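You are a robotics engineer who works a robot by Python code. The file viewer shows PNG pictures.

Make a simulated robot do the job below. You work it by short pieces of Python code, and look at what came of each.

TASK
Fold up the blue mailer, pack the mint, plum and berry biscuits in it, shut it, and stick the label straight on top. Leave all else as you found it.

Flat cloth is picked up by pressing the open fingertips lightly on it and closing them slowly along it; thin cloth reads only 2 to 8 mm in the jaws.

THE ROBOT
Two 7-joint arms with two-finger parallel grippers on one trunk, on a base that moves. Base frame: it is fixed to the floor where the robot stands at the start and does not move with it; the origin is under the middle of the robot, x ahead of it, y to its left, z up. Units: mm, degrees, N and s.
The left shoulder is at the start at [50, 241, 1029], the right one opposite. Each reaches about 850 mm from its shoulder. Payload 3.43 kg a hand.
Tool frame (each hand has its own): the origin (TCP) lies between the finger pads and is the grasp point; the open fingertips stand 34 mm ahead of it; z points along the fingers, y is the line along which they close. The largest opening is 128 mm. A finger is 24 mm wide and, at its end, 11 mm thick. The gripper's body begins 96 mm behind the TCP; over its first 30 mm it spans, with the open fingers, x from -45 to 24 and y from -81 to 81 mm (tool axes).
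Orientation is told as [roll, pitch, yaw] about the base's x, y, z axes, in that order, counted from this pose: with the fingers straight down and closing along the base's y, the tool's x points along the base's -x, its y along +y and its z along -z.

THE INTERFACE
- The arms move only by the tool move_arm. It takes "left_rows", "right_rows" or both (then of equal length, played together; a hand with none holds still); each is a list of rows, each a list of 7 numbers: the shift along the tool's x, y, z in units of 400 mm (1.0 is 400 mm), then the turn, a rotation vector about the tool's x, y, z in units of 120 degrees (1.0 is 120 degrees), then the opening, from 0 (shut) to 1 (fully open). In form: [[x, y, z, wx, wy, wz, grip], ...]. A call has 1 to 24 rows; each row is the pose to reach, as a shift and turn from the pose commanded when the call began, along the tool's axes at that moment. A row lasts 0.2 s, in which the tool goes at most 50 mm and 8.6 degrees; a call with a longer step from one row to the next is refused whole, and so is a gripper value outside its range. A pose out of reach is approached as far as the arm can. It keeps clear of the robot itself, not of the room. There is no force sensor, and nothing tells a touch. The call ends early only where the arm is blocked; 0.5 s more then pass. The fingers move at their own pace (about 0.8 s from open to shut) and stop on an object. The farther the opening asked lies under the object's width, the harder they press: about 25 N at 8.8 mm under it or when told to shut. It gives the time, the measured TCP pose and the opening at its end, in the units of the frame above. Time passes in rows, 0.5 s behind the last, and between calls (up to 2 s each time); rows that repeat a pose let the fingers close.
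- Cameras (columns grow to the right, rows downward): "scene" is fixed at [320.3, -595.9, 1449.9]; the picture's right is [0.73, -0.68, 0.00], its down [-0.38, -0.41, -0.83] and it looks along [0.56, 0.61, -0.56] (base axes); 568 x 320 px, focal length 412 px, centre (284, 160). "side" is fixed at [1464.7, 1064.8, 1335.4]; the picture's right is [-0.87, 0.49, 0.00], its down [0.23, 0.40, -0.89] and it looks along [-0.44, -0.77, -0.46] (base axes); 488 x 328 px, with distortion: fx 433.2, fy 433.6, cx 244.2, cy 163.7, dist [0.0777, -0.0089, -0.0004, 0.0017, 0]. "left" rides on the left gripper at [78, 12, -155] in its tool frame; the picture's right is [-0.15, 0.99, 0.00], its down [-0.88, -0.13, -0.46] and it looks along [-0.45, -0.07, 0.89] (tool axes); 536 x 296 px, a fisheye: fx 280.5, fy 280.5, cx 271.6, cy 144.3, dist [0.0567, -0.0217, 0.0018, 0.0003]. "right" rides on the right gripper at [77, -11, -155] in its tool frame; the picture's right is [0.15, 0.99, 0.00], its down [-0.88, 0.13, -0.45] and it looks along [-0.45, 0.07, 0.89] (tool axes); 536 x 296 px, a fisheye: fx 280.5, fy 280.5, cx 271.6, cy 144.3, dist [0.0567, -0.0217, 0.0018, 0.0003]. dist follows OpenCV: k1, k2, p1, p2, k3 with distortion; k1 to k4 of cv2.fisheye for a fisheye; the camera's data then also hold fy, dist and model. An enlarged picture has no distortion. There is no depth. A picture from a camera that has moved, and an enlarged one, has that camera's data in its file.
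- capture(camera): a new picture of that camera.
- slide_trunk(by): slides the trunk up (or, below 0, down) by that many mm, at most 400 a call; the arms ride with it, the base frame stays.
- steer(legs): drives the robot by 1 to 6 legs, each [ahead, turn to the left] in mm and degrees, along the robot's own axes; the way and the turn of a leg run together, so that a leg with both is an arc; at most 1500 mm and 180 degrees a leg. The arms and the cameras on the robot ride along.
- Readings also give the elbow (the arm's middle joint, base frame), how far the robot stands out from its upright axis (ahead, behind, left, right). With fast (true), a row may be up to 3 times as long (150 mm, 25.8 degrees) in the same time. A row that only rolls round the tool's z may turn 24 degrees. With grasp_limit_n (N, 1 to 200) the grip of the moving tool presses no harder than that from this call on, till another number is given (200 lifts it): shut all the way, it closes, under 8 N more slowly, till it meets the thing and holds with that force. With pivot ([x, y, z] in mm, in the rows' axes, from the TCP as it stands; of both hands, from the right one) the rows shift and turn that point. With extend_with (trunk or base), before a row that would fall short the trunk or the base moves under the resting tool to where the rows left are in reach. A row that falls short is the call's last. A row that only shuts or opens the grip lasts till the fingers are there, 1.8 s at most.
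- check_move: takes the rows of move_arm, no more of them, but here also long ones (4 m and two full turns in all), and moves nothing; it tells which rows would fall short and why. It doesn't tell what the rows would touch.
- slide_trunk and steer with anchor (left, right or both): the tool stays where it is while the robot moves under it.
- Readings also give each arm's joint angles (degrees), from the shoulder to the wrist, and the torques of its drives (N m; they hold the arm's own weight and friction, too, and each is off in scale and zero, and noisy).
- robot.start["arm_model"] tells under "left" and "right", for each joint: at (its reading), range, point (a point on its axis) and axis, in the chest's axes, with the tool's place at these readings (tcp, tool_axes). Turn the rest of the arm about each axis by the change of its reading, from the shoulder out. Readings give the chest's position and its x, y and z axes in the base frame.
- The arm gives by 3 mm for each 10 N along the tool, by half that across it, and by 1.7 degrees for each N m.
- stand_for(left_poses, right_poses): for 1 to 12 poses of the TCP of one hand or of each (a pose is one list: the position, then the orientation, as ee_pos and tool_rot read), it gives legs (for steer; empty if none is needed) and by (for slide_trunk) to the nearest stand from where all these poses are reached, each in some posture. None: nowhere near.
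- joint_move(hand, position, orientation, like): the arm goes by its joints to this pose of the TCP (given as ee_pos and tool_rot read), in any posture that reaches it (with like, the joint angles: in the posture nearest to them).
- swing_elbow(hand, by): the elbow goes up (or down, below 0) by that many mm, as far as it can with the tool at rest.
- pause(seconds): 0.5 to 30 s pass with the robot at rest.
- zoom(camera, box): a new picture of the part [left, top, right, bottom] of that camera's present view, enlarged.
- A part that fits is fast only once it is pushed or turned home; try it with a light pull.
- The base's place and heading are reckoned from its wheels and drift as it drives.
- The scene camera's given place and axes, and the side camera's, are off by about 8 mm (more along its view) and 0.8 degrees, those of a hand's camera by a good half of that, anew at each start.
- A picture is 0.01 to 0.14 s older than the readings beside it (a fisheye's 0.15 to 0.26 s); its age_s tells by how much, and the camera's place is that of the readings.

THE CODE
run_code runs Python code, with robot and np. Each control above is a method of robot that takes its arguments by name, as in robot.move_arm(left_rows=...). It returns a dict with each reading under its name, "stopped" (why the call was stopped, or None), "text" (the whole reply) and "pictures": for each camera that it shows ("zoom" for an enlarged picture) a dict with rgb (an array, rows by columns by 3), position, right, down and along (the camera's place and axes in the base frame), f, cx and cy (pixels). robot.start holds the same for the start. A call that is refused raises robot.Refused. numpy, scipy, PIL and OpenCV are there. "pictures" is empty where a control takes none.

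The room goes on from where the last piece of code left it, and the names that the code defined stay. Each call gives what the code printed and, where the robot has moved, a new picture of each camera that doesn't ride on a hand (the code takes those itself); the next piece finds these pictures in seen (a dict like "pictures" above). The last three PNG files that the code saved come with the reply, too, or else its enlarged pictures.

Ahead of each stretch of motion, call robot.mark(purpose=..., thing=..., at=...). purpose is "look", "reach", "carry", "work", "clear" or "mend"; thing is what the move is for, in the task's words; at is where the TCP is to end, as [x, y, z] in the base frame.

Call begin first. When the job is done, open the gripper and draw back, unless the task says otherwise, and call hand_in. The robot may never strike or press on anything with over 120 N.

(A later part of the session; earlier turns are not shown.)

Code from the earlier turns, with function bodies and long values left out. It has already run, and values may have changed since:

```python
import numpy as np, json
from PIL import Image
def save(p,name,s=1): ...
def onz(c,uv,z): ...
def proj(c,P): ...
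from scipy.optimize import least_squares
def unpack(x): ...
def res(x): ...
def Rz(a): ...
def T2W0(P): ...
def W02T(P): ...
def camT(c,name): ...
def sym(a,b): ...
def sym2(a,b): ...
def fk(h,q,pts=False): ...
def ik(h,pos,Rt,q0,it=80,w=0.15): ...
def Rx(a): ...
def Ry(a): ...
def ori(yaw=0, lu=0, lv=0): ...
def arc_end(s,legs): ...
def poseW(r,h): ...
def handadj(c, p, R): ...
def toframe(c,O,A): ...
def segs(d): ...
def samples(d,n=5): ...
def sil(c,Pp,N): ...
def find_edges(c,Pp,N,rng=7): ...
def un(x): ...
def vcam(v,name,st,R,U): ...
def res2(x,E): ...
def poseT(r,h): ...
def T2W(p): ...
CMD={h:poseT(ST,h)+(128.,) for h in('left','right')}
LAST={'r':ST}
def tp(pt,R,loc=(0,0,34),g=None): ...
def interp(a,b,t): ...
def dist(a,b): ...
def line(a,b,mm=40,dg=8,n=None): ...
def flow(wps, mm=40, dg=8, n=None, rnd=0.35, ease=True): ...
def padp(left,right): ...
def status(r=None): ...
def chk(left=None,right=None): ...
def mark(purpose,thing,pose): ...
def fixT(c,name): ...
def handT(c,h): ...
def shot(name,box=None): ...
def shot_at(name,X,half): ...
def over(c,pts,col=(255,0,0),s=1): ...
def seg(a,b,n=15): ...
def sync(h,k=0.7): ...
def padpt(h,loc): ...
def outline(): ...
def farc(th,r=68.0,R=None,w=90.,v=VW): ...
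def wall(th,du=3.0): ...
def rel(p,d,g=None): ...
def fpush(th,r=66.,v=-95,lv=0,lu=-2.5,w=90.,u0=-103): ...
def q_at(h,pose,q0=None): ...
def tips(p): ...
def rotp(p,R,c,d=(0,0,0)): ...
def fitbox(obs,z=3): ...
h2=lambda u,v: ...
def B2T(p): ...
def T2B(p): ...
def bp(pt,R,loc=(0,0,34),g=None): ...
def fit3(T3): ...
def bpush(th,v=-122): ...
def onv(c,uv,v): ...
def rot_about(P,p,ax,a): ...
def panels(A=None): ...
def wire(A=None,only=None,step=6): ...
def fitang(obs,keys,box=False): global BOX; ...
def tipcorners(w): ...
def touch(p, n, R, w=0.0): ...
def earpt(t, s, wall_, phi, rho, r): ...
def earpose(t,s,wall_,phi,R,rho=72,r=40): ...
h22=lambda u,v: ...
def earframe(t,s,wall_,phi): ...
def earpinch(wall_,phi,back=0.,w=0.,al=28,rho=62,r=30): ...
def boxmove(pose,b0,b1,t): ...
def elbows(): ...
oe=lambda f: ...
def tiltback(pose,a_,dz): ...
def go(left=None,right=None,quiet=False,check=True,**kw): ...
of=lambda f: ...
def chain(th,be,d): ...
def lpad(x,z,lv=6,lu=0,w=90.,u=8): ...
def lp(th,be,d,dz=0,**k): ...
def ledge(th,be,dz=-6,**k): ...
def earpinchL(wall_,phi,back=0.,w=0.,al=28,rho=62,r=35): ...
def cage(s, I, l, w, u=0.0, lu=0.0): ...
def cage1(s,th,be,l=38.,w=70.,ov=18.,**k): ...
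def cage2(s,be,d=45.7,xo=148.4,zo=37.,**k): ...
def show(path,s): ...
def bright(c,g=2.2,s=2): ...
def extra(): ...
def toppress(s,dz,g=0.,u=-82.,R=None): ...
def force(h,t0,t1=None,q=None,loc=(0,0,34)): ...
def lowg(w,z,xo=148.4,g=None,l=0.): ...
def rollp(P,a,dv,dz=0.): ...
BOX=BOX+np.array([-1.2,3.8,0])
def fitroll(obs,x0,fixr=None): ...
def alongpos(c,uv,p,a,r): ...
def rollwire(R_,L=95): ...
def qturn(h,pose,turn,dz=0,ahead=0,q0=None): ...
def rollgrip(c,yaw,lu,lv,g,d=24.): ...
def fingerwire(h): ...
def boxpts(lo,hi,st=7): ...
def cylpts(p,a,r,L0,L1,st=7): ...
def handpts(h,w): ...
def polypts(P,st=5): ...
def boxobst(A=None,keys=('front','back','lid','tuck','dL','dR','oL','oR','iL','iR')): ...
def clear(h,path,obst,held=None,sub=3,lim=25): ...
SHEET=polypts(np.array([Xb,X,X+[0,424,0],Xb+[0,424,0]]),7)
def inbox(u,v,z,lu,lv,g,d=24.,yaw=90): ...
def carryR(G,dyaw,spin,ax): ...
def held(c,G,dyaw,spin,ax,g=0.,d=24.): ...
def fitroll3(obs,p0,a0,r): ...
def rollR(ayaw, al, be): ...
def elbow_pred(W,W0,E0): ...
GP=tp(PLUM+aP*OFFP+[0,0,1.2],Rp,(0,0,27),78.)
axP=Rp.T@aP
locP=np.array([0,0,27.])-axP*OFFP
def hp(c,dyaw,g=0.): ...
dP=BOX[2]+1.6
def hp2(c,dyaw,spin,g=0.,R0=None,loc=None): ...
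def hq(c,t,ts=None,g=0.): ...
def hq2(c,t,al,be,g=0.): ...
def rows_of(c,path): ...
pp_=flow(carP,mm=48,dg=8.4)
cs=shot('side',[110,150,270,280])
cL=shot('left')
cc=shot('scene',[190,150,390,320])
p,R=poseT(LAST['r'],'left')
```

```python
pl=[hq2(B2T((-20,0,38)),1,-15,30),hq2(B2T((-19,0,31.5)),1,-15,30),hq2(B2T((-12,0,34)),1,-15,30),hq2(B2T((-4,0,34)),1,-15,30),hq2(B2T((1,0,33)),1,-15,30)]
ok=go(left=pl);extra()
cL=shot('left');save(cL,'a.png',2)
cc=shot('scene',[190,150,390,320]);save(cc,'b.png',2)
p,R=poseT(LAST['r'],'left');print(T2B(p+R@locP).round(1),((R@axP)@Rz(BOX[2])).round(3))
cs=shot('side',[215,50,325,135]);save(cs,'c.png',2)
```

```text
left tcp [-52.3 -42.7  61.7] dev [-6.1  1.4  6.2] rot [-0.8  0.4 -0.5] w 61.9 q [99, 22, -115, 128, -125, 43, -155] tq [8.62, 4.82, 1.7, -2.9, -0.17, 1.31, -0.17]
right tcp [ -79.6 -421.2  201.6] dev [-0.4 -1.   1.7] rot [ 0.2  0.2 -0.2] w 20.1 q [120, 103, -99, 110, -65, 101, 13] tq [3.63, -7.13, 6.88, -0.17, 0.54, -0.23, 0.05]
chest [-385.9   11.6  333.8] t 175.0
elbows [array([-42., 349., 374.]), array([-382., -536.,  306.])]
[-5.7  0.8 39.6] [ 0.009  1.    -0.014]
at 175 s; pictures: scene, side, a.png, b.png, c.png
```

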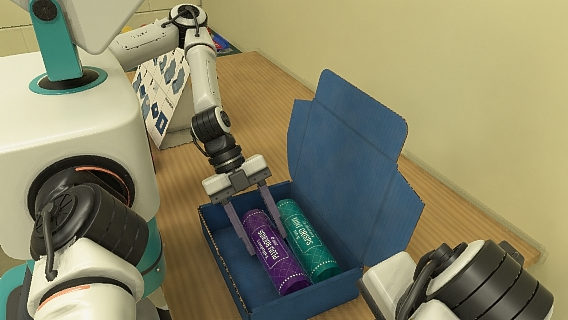

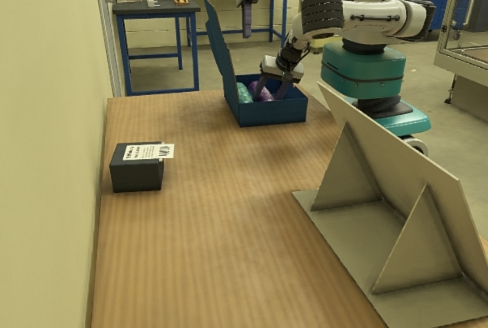

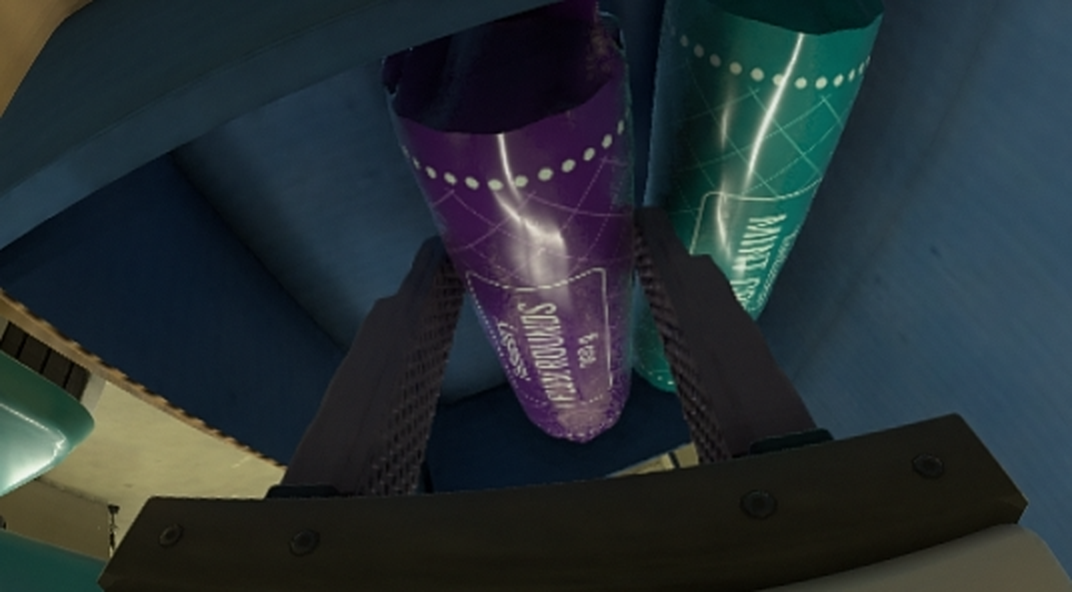

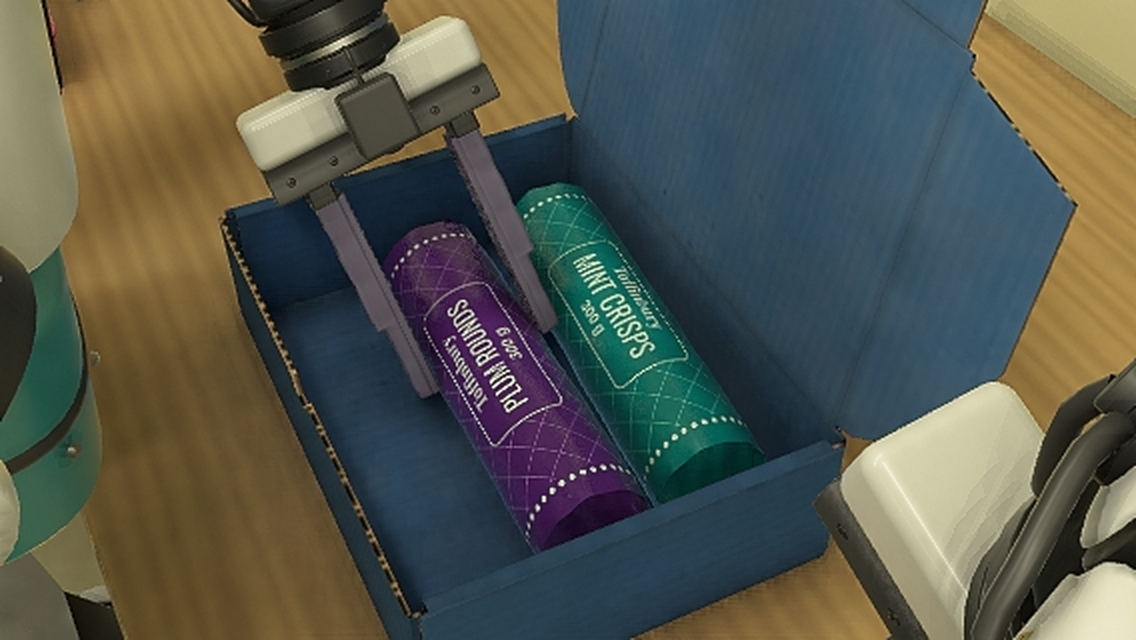

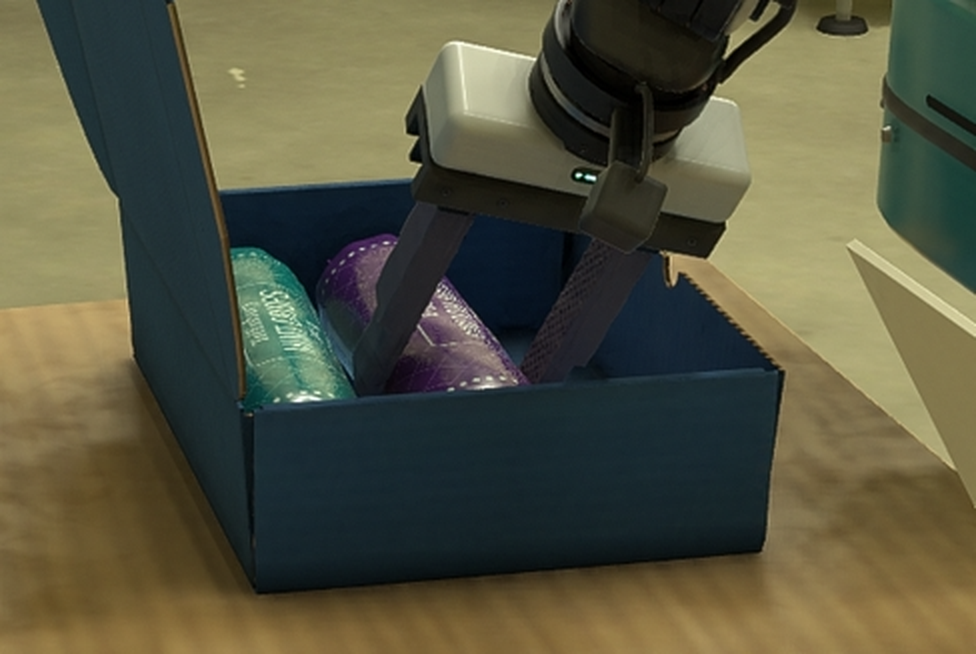

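```python
pl=[hq2(B2T((2,0,37)),1,-15,30),hq2(B2T((4,0,37)),1,-15,30),hq2(B2T((4,0,36)),1,-15,30)]
ok=go(left=pl);extra()
p,R=poseT(LAST['r'],'left');print(T2B(p+R@locP).round(1))
ok=go(left=[hq2(B2T((-0.5,0,36)),1,-15,30,68.)]*2);extra()
p,R=poseT(LAST['r'],'left');print(T2B(p+R@locP).round(1))
cL=shot('left');save(cL,'a.png',2)
cc=shot('scene',[190,150,390,320]);save(cc,'b.png',2)
for s in(1,-1):
    print([T2B(p+R@[x,s*y,34]).round(1).tolist() for x in(-12,12) for y in(34,45)])
```

```text
left tcp [-46.7 -44.2  63.4] dev [-3.5  0.   4.9] rot [-0.4  0.3 -0.5] w 61.9 q [100, 22, -115, 127, -124, 43, -156] tq [9.31, 4.88, 3.73, -0.68, -0.49, 0.4, -0.19]
right tcp [ -79.2 -421.   202.7] dev [-0.  -0.8  2.8] rot [ 0.2  0.2 -0.2] w 20.1 q [120, 103, -99, 110, -65, 101, 14] tq [3.54, -6.68, 6.59, 0.04, 0.47, -0.34, 0.02]
chest [-385.3   11.7  333.9] t 175.8
elbows [array([-44., 350., 375.]), array([-382., -536.,  306.])]
[ 0.  -0.3 41.1]
left tcp [-49.3 -43.2  60.6] dev [-1.6  0.9  2.1] rot [-0.4  0.3 -0.4] w 68.2 q [99, 22, -115, 128, -125, 43, -155] tq [7.93, 2.18, 4.53, 2.18, -0.12, -0.1, -0.15]
right tcp [ -79.  -421.   202.4] dev [ 0.2 -0.9  2.5] rot [ 0.3  0.4 -0.1] w 20.1 q [120, 103, -99, 110, -65, 101, 14] tq [3.41, -6.68, 6.65, 0.0, 0.5, -0.28, 0.02]
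chest [-385.    11.5  333.9] t 177.3
elbows [array([-45., 349., 373.]), array([-382., -536.,  306.])]
[-2.5  0.7 38.3]
[[30.5, 11.6, 46.8], [41.1, 11.5, 49.5], [33.6, 32.3, 35.0], [44.3, 32.2, 37.8]]
[[-35.3, 12.0, 29.5], [-46.0, 12.0, 26.7], [-32.1, 32.6, 17.8], [-42.8, 32.7, 15.0]]
at 177 s; pictures: scene, side, a.png, b.png
```

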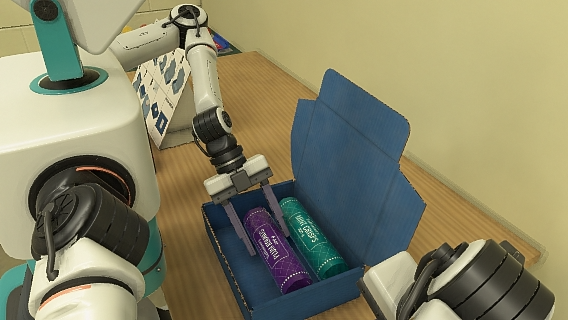

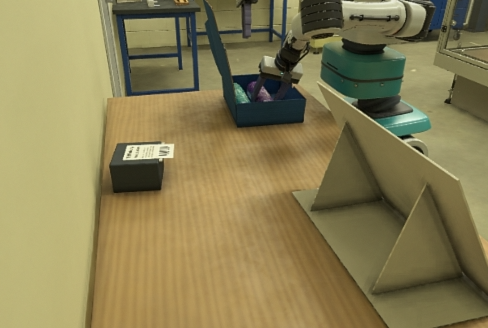

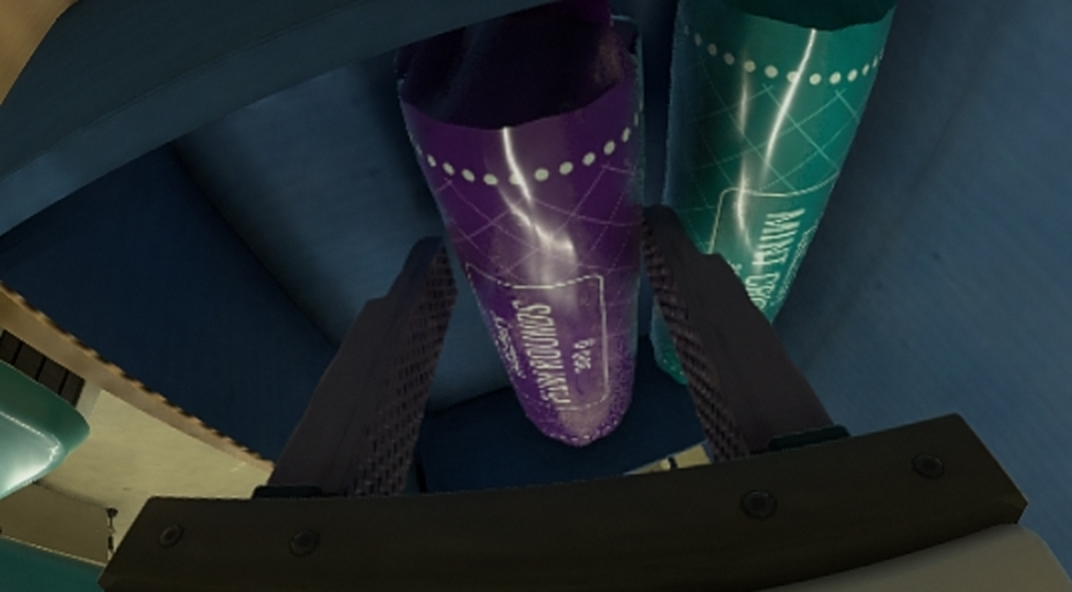

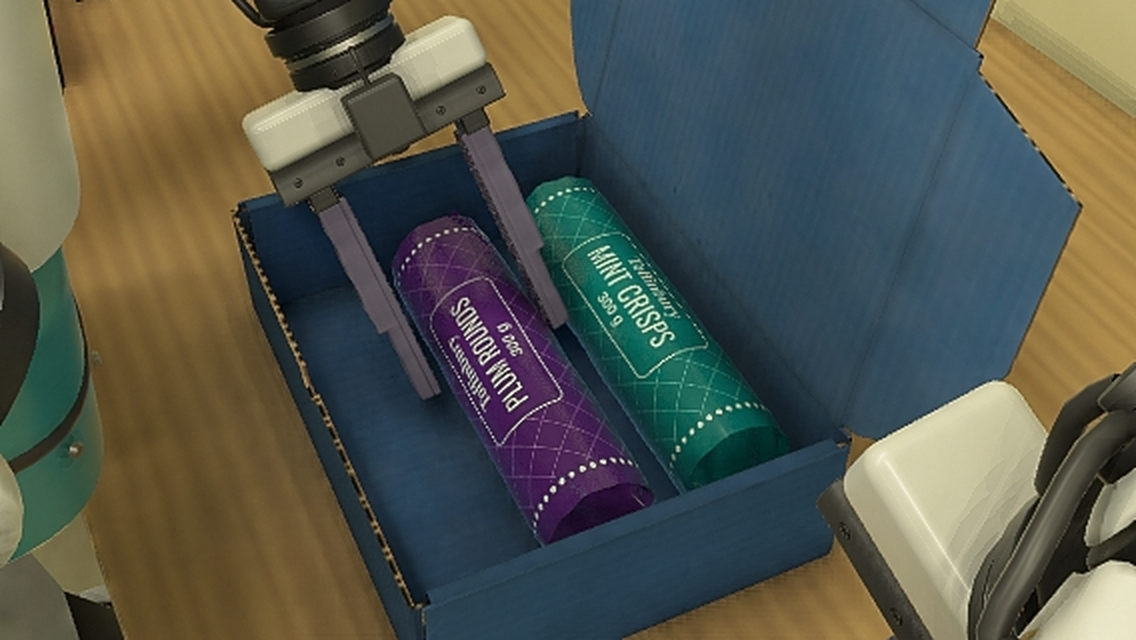

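```python
cs=shot('side',[215,50,325,135])
def drawbox(cs,cc):
    Image.fromarray(over(cs,wire(only=['front','back','oL','oR','floor']),s=2)).save('a.png');Image.fromarray(over(cc,wire(only=['front','back','oL','oR','floor','lid']),s=2)).save('b.png')
# the same corners in the picture before (cc0) and now give the shift
def shiftbox(obs):
    global BOX
    Xs=[(c,np.array(uv1)/2,T2B(onz(c,np.array(uv0)/2,z))) for c,uv0,uv1,z in obs]
    f=lambda b:np.concatenate([(proj(c,Rz(b[2])@X+[b[0],b[1],0])[0]-uv)*np.linalg.norm(c['position']-np.r_[b[0],b[1],60])/c['f'] for c,uv,X in Xs])
    s=least_squares(f,BOX);print((s.x-BOX).round(1),s.fun.round(1));BOX=s.x
shiftbox([(cc,(222,216),(234,210),78),(cc,(565,115),(578,111),80),(cc,(413,613),(415,607),78),(cc,(841,438),(848,433),78),(cc,(826,556),(831,552),0)])
print(BOX);drawbox(cs,cc)
av=Rz(BOX[2])@np.array([0,-1.,0])
Mh2=fitroll3([(cc,p) for p in((590,353),(630,415),(672,475),(600,192),(690,305),(772,415))],B2T((70,0,34)),av,31)
Ph2=fitroll3([(cc,p) for p in((398,290),(462,405),(528,518),(490,235),(565,350),(640,465))],B2T((0,0,34)),av,31)
print([alongpos(cc,uv,*Ph2) for uv in((432,236),(455,290),(533,415),(585,467))])
```

```text
[ 5.5  1.3 -0.8] [-0.3 -0.6 -1.1  0.4  1.3 -1.5 -0.6  1.4  0.2  0.9]
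[-37.25653261 -81.48263309  -3.24174615]
[75.7 -0.  34. ] [-0.001 -1.     0.   ] 30.0 [-0.3  0.5 -0.2 -0.4  0.8 -0.4]
[-2.2 -0.  34. ] [ 0.002 -1.     0.   ] 30.8 [ 0.2  0.5 -0.7  0.4 -0.  -0.4]
[-91.7, -46.7, 53.7, 96.0]
at 177 s; pictures: a.png, b.png
```

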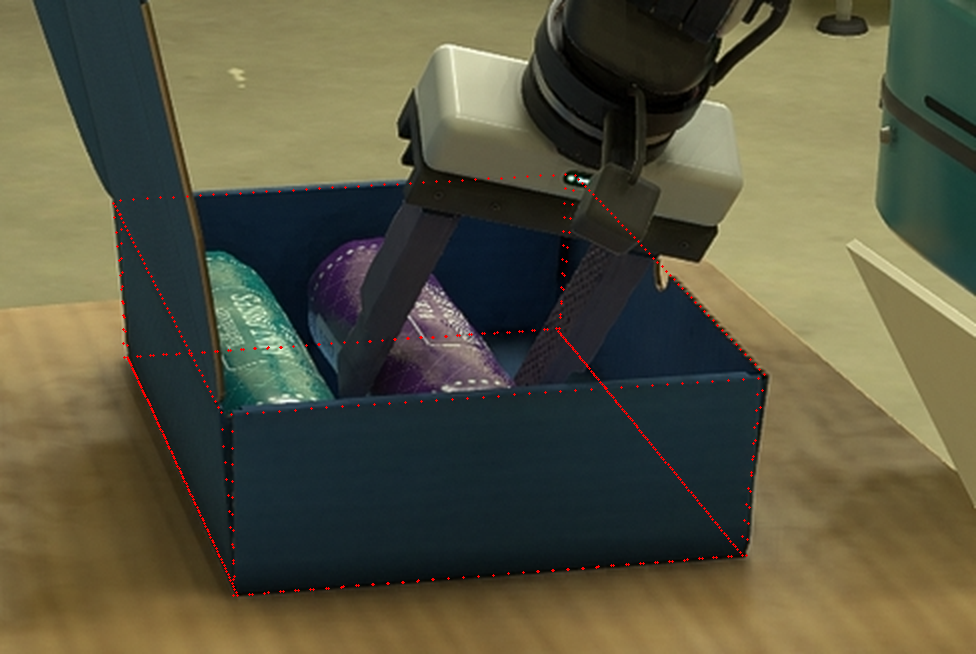

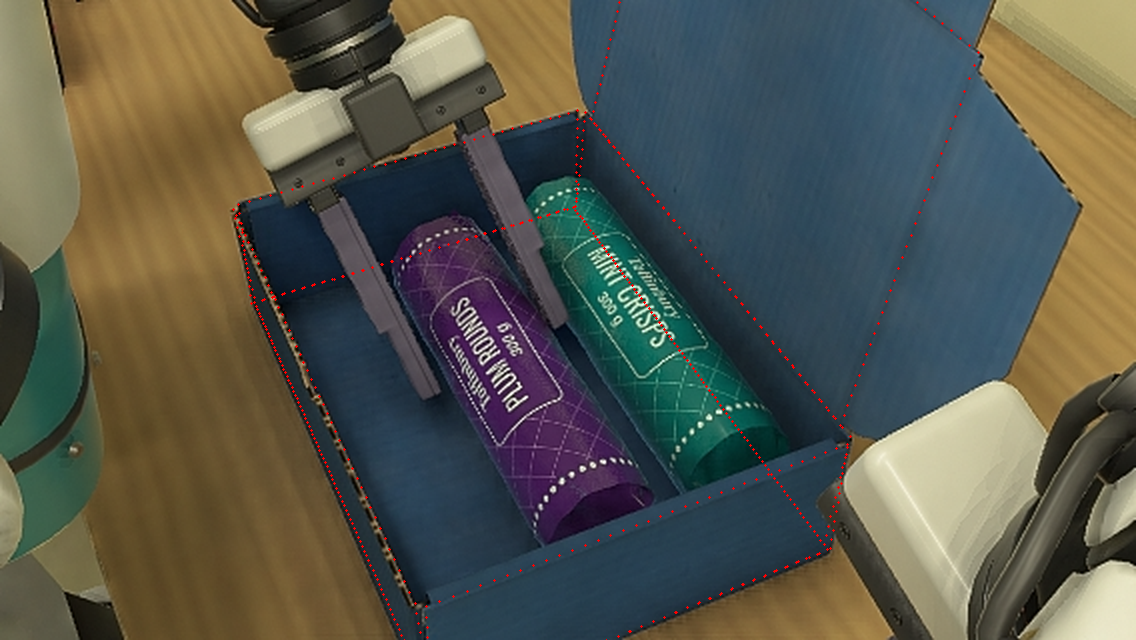

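```python
P0=CMD['left'];eu=Rz(BOX[2])@np.array([1.,0,0])
nud=[rel(P0,eu*a+[0,0,b]) for a,b in((0,13),(3,23),(10,25),(17,26),(22,27))]
aB=Rz(-90.3)@np.array([1.,0,0]);BERRY=np.array([-203.5,486,31.4]);Rb=rollR(-90.3,0,0)
GB=tp(BERRY,Rb,(0,0,27),78.);HB=rel(GB,(0,0,85))
def yawpose(c,ayaw,al,be,g): return tp(np.array(c,float),rollR(ayaw,al,be),(0,0,27),g)
a0=-91.6+dP-180
wp=[nud[-1],rel(nud[-1],(-3,12,55)),yawpose((-50,40,150),a0+32,-6,12,72.),yawpose((-60,200,165),a0+85,0,4,74.),yawpose((-105,380,160),a0+145,0,0,76.),HB]
pb=flow(wp,mm=47,dg=8.4)
ob=boxobst();ob.update(sheet=SHEET,berry=cylpts(BERRY,aB,31.5,-125,125))
clear('left',pb+[GB],ob)
q=LAST['r']['left_joint angles']
for p in pb[::3]+[GB]:
    q,e,m=q_at('left',p,q);print(q,e,m,(p[0]-p[1][:,2]*236).round(0))
chk(left=nud+pb+[GB]);print(len(pb))
```

```text
clearance {('fingers', 'berry'): (7.5, 25.0), ('fingers', 'table'): (24.4, 25.0), ('fingers', 'sheet'): (21.5, 25.0)}
[ 118.   19. -121.  126. -108.   32. -159.] 0.0 13 [-75.  81. 310.]
[ 108.   27.  -97.  130.  -94.   67. -151.] 0.0 14 [-98.  81. 379.]
[ 111.   31.  -93.  130.  -83.   80. -133.] 0.0 14 [-99.  94. 408.]
[ 113.   43.  -94.  133.  -77.   85. -119.] 0.0 11 [-91. 147. 419.]
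[ 114.   57.  -94.  135.  -74.   91. -106.] 0.0 9 [-84. 211. 426.]
[112.  73. -91. 137. -73.  98. -95.] 0.0 7 [-91. 282. 425.]
[ 96.  89. -75. 136. -75. 104. -86.] 0.0 8 [-105.  356.  422.]
[ 52. 119. -46. 136. -71.  84. -87.] 0.0 8 [-151.  429.  403.]
[ 61. 132. -65. 135. -75.  78. -85.] 0.0 9 [-204.  486.  379.]
[ 49. 127. -77. 135. -87.  58. -80.] 0.0 9 [-204.  486.  294.]
31 rows: every row is in reach
25
at 177 s; pictures: scene, side
```

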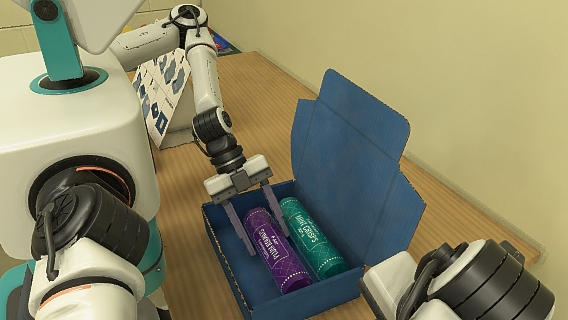

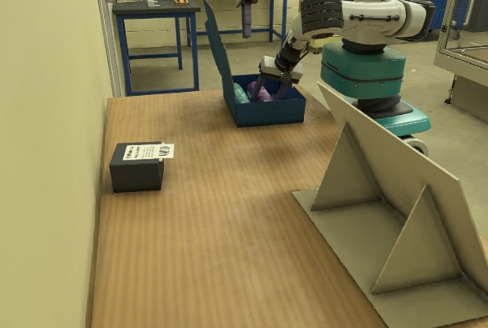

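```python
mark('work','plum biscuits',nud[-1])
ok=go(left=nud);extra()
cL=shot('left');save(cL,'a.png',2)
cc=shot('scene',[190,150,390,320]);save(cc,'b.png',2)
```

```text
left tcp [-29.3 -44.   89.4] dev [-3.6  1.3  3.9] rot [-0.3  0.5 -0.4] w 68.2 q [104, 22, -114, 125, -115, 40, -162] tq [9.96, 3.81, 4.16, -0.48, -0.37, 0.09, -0.18]
right tcp [ -79.2 -421.1  202.4] dev [ 0.  -0.9  2.5] rot [ 0.3  0.4 -0.1] w 20.1 q [120, 103, -100, 110, -66, 101, 13] tq [3.8, -6.6, 6.75, 0.03, 0.52, -0.27, 0.03]
chest [-386.    10.9  337.1] t 178.5
elbows [array([-45., 350., 403.]), array([-380., -535.,  307.])]
at 179 s; pictures: scene, side, a.png, b.png
```

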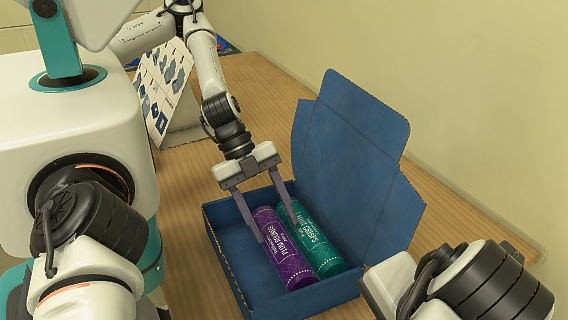

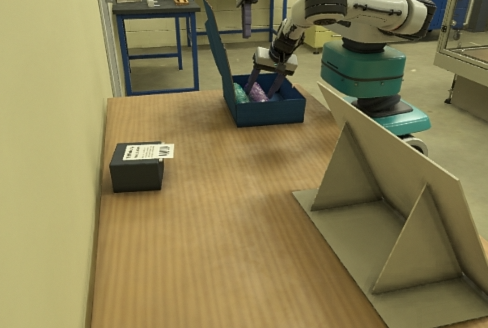

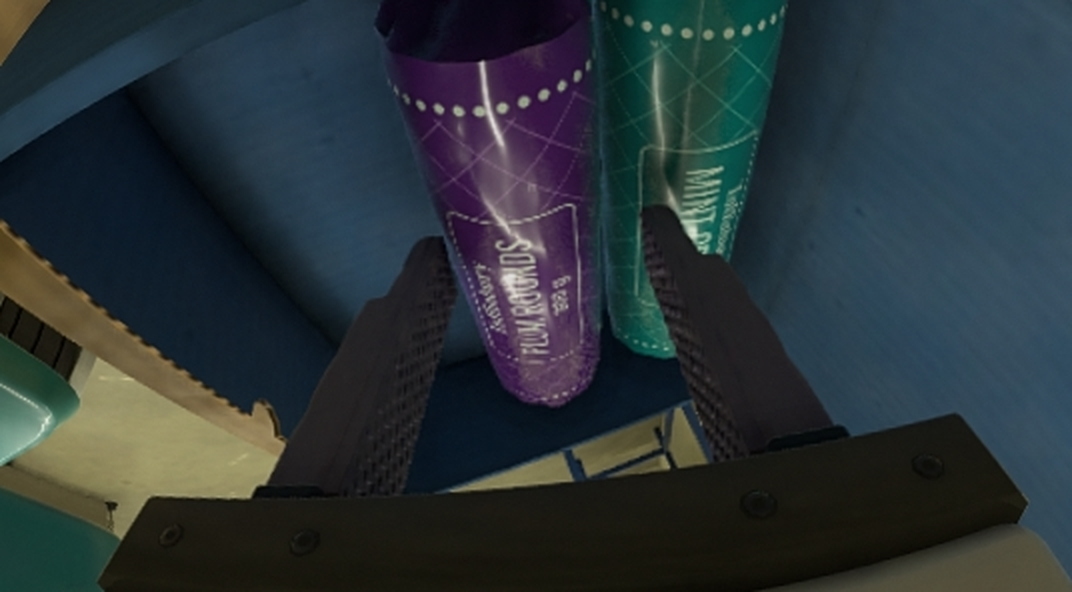

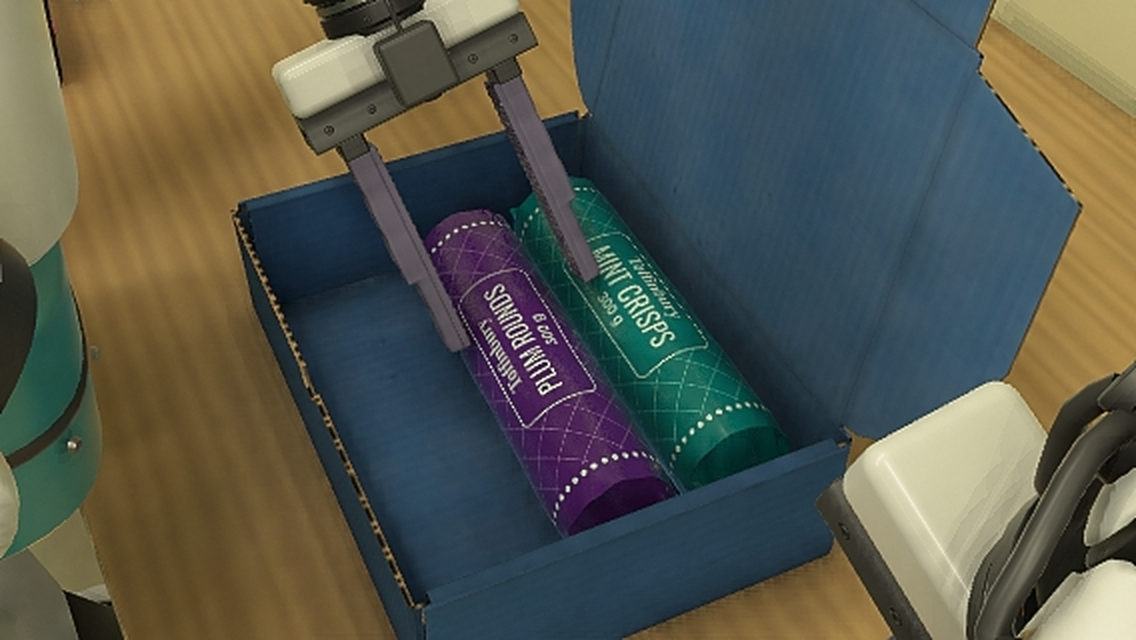

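```python
Ph2=fitroll3([(cc,p) for p in((478,378),(520,452),(556,515),(512,225),(590,342),(664,466))],B2T((13,0,34)),av,31)
mark('reach','berry biscuits',GB)
ok=go(left=pb);extra()
cL=shot('left');save(cL,'a.png',2)
cc=shot('scene',[190,150,390,320]);save(cc,'b.png',2)
```

```text
[12.4  0.  34. ] [-0.023 -1.     0.   ] 30.0 [ 0.8 -0.  -0.7 -0.2  1.3 -1.1]
left tcp [-204.3  489.1  143.1] dev [-0.8  3.1 -0.3] rot [ 0.1  0.2 -0.3] w 77.7 q [112, 125, -92, 134, -87, 111, -80] tq [1.23, -0.08, 3.66, 0.63, 0.1, 0.12, -0.06]
right tcp [ -79.1 -421.1  202.4] dev [ 0.1 -0.9  2.5] rot [ 0.3  0.3 -0. ] w 20.1 q [120, 103, -99, 110, -65, 101, 13] tq [3.3, -7.04, 6.65, 0.0, 0.52, -0.27, 0.01]
chest [-385.    11.3  335.3] t 185.6
elbows [array([-485.,  518.,  271.]), array([-376., -536.,  308.])]
at 186 s; pictures: scene, side, a.png, b.png
```

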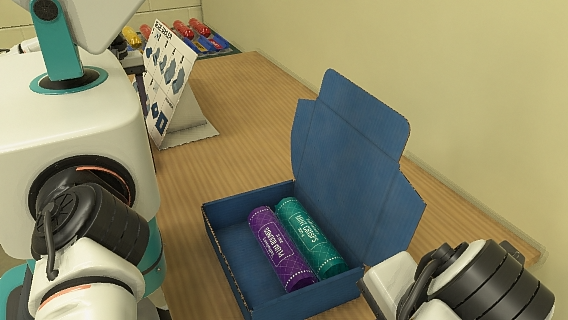

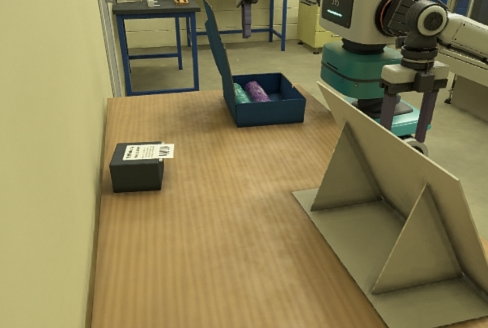

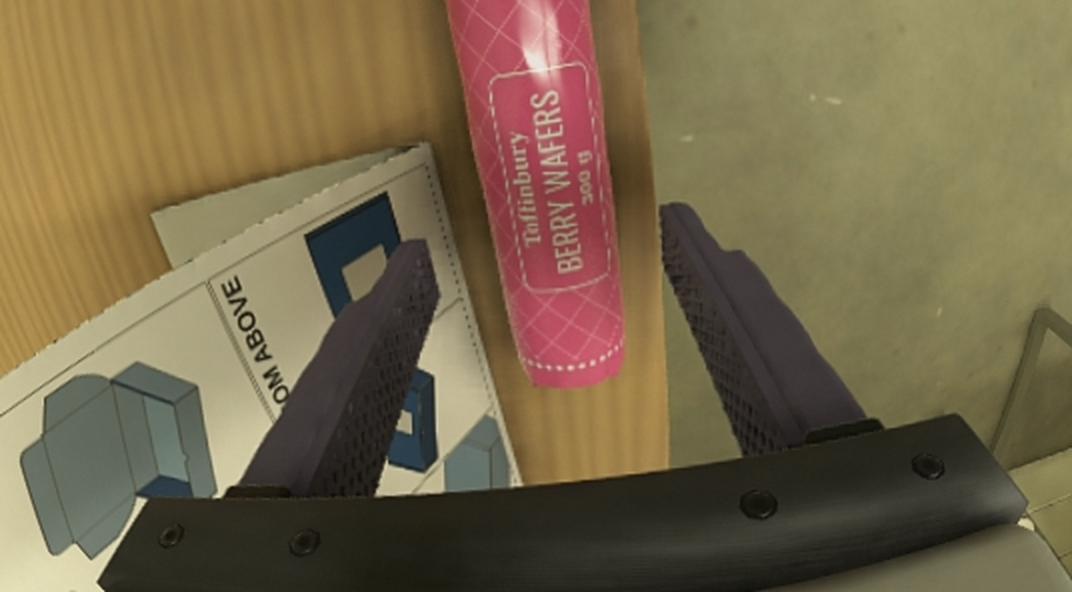

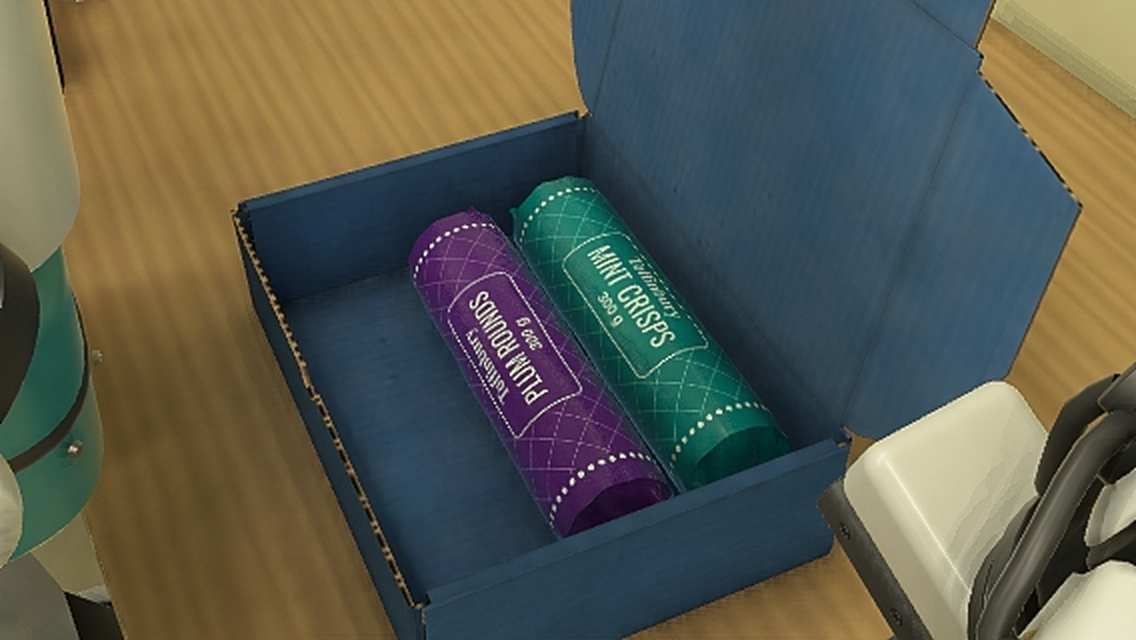

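```python
Ph2=fitroll3([(cc,p) for p in((414,280),(478,398),(548,522),(505,236),(585,352),(662,470))],B2T((10,0,34)),av,31)
B2=fitroll([(cL,p) for p in((447,10),(478,180),(514,340),(590,10),(612,180),(625,330))],(-203.5,486,90))
print([alongpos(cL,uv,*B2) for uv in((535,70),(565,290),(574,368))])
z=shot('scene',[235,235,345,310]);bright(z).save('a.png')
cs=shot('side',[225,70,305,110]);bright(cs).save('b.png')
```

```text
[ 6.9  0.  34. ] [-0.006 -1.     0.   ] 30.2 [-0.8  0.4  0.4 -0.9  0.7  0.3]
[-203.8  486.    31.1] yaw 89.6 r 31.1 [-0.   0.8 -0.7  0.1  0.5 -0.6]
[-57.2, 42.6, 86.9]
at 186 s; pictures: a.png, b.png
```

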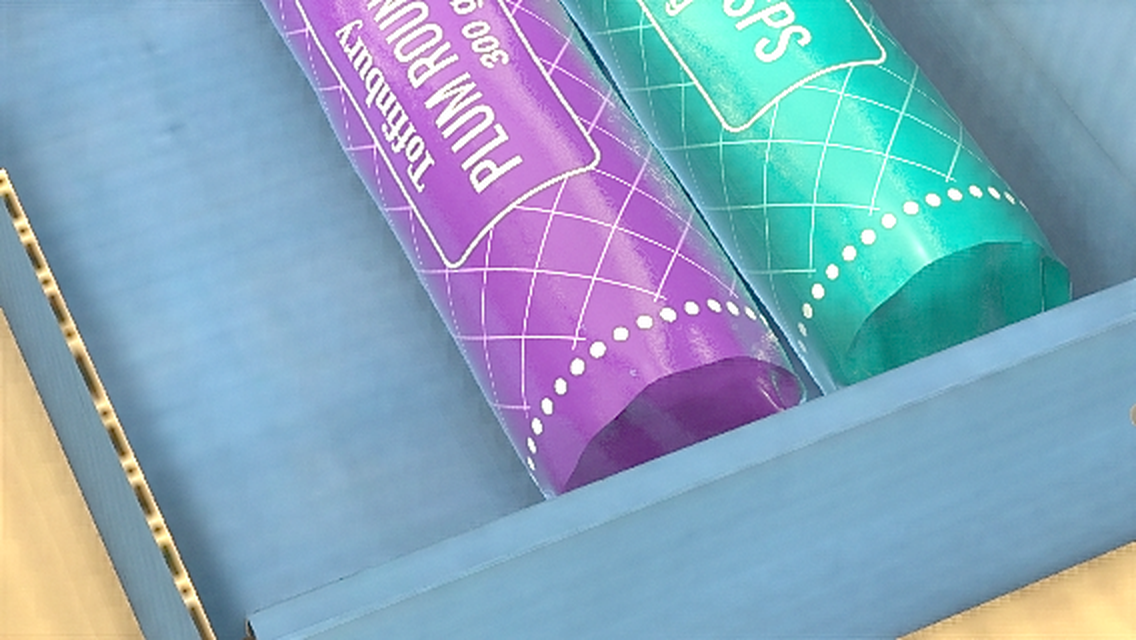

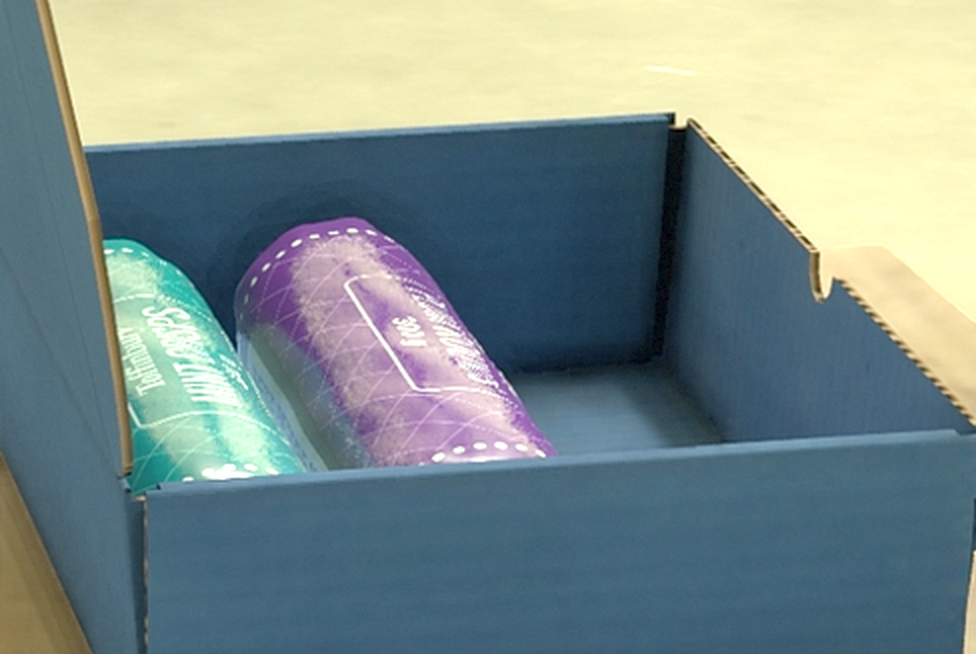

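```python
BERRY=np.array([-203.6,479.5,31.4]);Rb=rollR(-90.4,0,0)
GB=tp(BERRY+[0.5,-2,0.3],Rb,(0,0,27),78.)
mark('reach','berry biscuits',GB)
ok=go(left=flow([CMD['left'],GB],mm=34)+[(GB[0],GB[1],0.)]);extra()
p,R=poseT(LAST['r'],'left');locB=(BERRY-p)@R;locB[1]=0;print(locB.round(1))
def hb(c,ay): return tp(np.array(c,float),rollR(ay,0,0),tuple(locB),0.)
ab=-90+BOX[2]
carB=[(GB[0],GB[1],0.),hb(BERRY+[0,-8,95],-90.4),hb((-125,350,140),ab),hb((-85,170,140),ab),hb(B2T((-61,0,138)),ab),hb(B2T((-62,0,100)),ab),hb(B2T((-62,0,76)),ab)]
pc=flow(carB,mm=47)
loadB=cylpts(locB,(1,0,0),31.5,-125,125)
ob=boxobst();ob.update(sheet=SHEET,plum=cylpts(B2T((7,0,34.3)),av,31.2,-105,105))
clear('left',pc,ob,held=(loadB,63.));chk(left=pc)
cL=shot('left');save(cL,'a.png',2)
```

```text
left tcp [-205.1  477.7   61.4] dev [-2.   0.2  2.7] rot [ 0.   0.2 -0.2] w 62.1 q [98, 127, -103, 136, -98, 90, -80] tq [0.52, 1.08, 3.18, 1.81, 0.1, 0.12, -0.14]
right tcp [ -79.1 -421.1  202.3] dev [ 0.1 -0.9  2.4] rot [ 0.3  0.3 -0. ] w 20.1 q [120, 103, -99, 110, -65, 102, 14] tq [3.52, -6.69, 6.69, -0.02, 0.54, -0.29, 0.03]
chest [-386.3   11.7  330.8] t 188.0
elbows [array([-501.,  510.,  304.]), array([-380., -538.,  302.])]
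[-1.8  0.  30. ]
clearance {('load', 'table'): (23.9, 0.0), ('load', 'sheet'): (16.6, 5.0), ('load', 'oL'): (17.6, 14.3), ('load', 'iL'): (11.6, 14.7), ('load', 'iR'): (15.0, 15.0), ('fingers', 'front'): (6.3, 16.0), ('load', 'front'): (17.6, 16.0), ('load', 'oR'): (21.6, 15.0), ('load', 'plum'): (18.1, 16.0), ('fingers', 'plum'): (14.9, 16.0)}
17 rows: every row is in reach
at 188 s; pictures: scene, side, a.png
```

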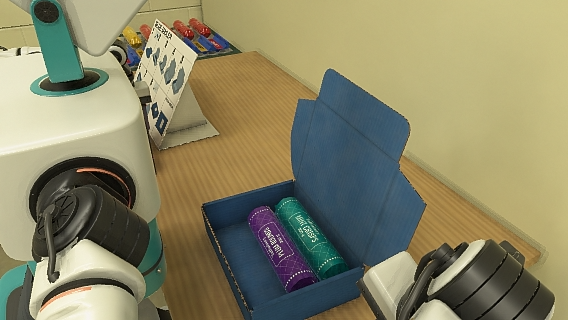

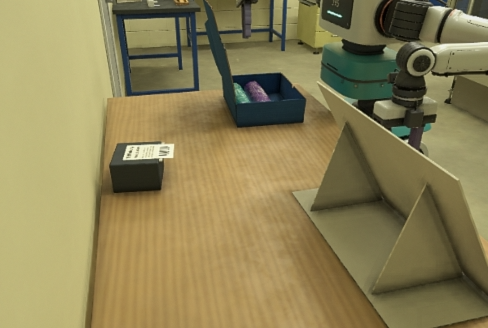

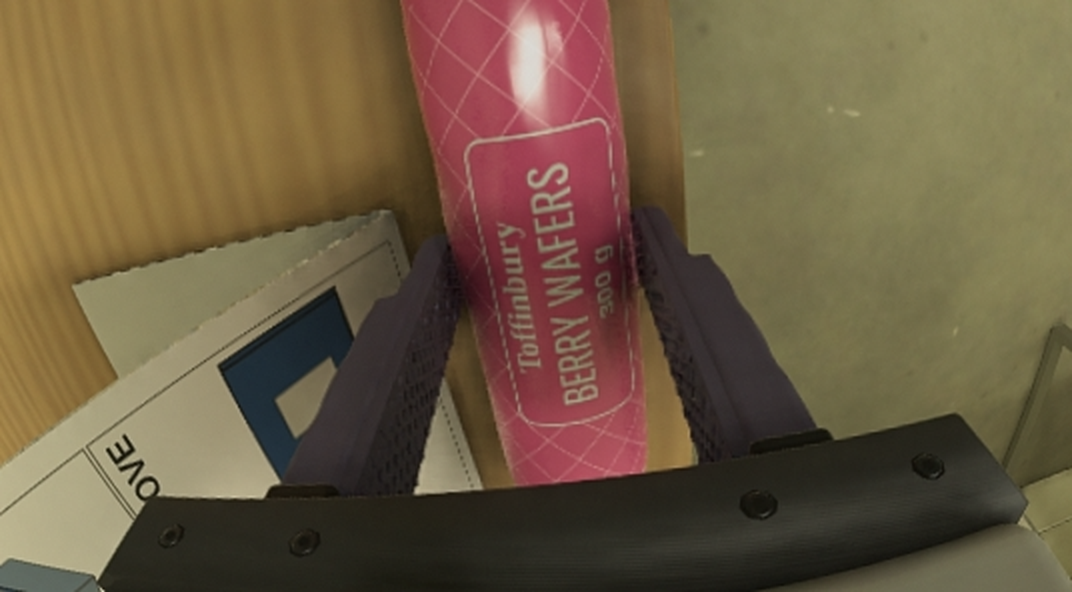

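```python
G2=rel(GB,(1,0.5,-6))
mark('reach','berry biscuits',G2)
ok=go(left=[(GB[0],GB[1],68.),(G2[0],G2[1],68.),(G2[0],G2[1],0.)]);extra()
p,R=poseT(LAST['r'],'left');locB=(BERRY-p)@R;locB[1]=0;print(locB.round(1))
carB=[(G2[0],G2[1],0.),hb(BERRY+[-3,-8,95],-90.4),hb((-135,340,140),ab),hb((-85,170,140),ab),hb(B2T((-60,0,140)),ab),hb(B2T((-60,0,100)),ab),hb(B2T((-60,0,76)),ab)]
pc=flow(carB,mm=47)
if ok and locB[2]<27.5 and LAST['r']['left_gripper_width']>60:
    mark('carry','berry biscuits',hb(B2T((-61,0,34.4)),ab))
    ok=go(left=pc);extra()
p,R=poseT(LAST['r'],'left');print(T2B(p+R@locB).round(1))
cL=shot('left');save(cL,'a.png',2)
cc=shot('scene',[190,150,390,320]);Image.fromarray(over(cc,fingerwire('left'),s=2)).save('b.png')
cs=shot('side',[225,60,315,120]);Image.fromarray(over(cs,fingerwire('left'),s=2)).save('c.png')
```

```text
left tcp [-204.8  478.9   55.5] dev [-2.7  0.9  2.8] rot [-0.1  0.5 -0.1] w 62.1 q [98, 126, -104, 136, -98, 89, -80] tq [0.62, 1.68, 3.01, 0.92, -0.4, 0.02, -0.16]
right tcp [ -79.  -420.7  201.7] dev [ 0.2 -0.6  1.8] rot [ 0.3  0.3 -0. ] w 20.1 q [120, 103, -99, 110, -65, 102, 14] tq [3.33, -6.55, 6.8, -0.07, 0.53, -0.25, 0.03]
chest [-386.5   11.1  330.9] t 189.7
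elbows [array([-499.,  513.,  302.]), array([-380., -538.,  302.])]
[-0.6  0.  24.1]
left tcp [-98.2 -77.7 102.1] dev [-1.  1.  2.] rot [-0.2  0.1 -0.3] w 62.1 q [94, -3, -92, 104, -87, 87, 14] tq [9.32, 3.72, 5.23, 1.4, 0.13, 0.24, -0.21]
right tcp [ -78.6 -420.2  202. ] dev [ 0.6 -0.   2.1] rot [ 0.2  0.4 -0.2] w 20.1 q [120, 103, -99, 110, -65, 101, 14] tq [3.41, -6.14, 6.69, -0.13, 0.54, -0.3, 0.0]
chest [-386.    11.4  335. ] t 193.5
elbows [array([-28., 215., 351.]), array([-380., -537.,  302.])]
[-61.1   0.9  78. ]
at 194 s; pictures: scene, side, a.png, b.png, c.png
```

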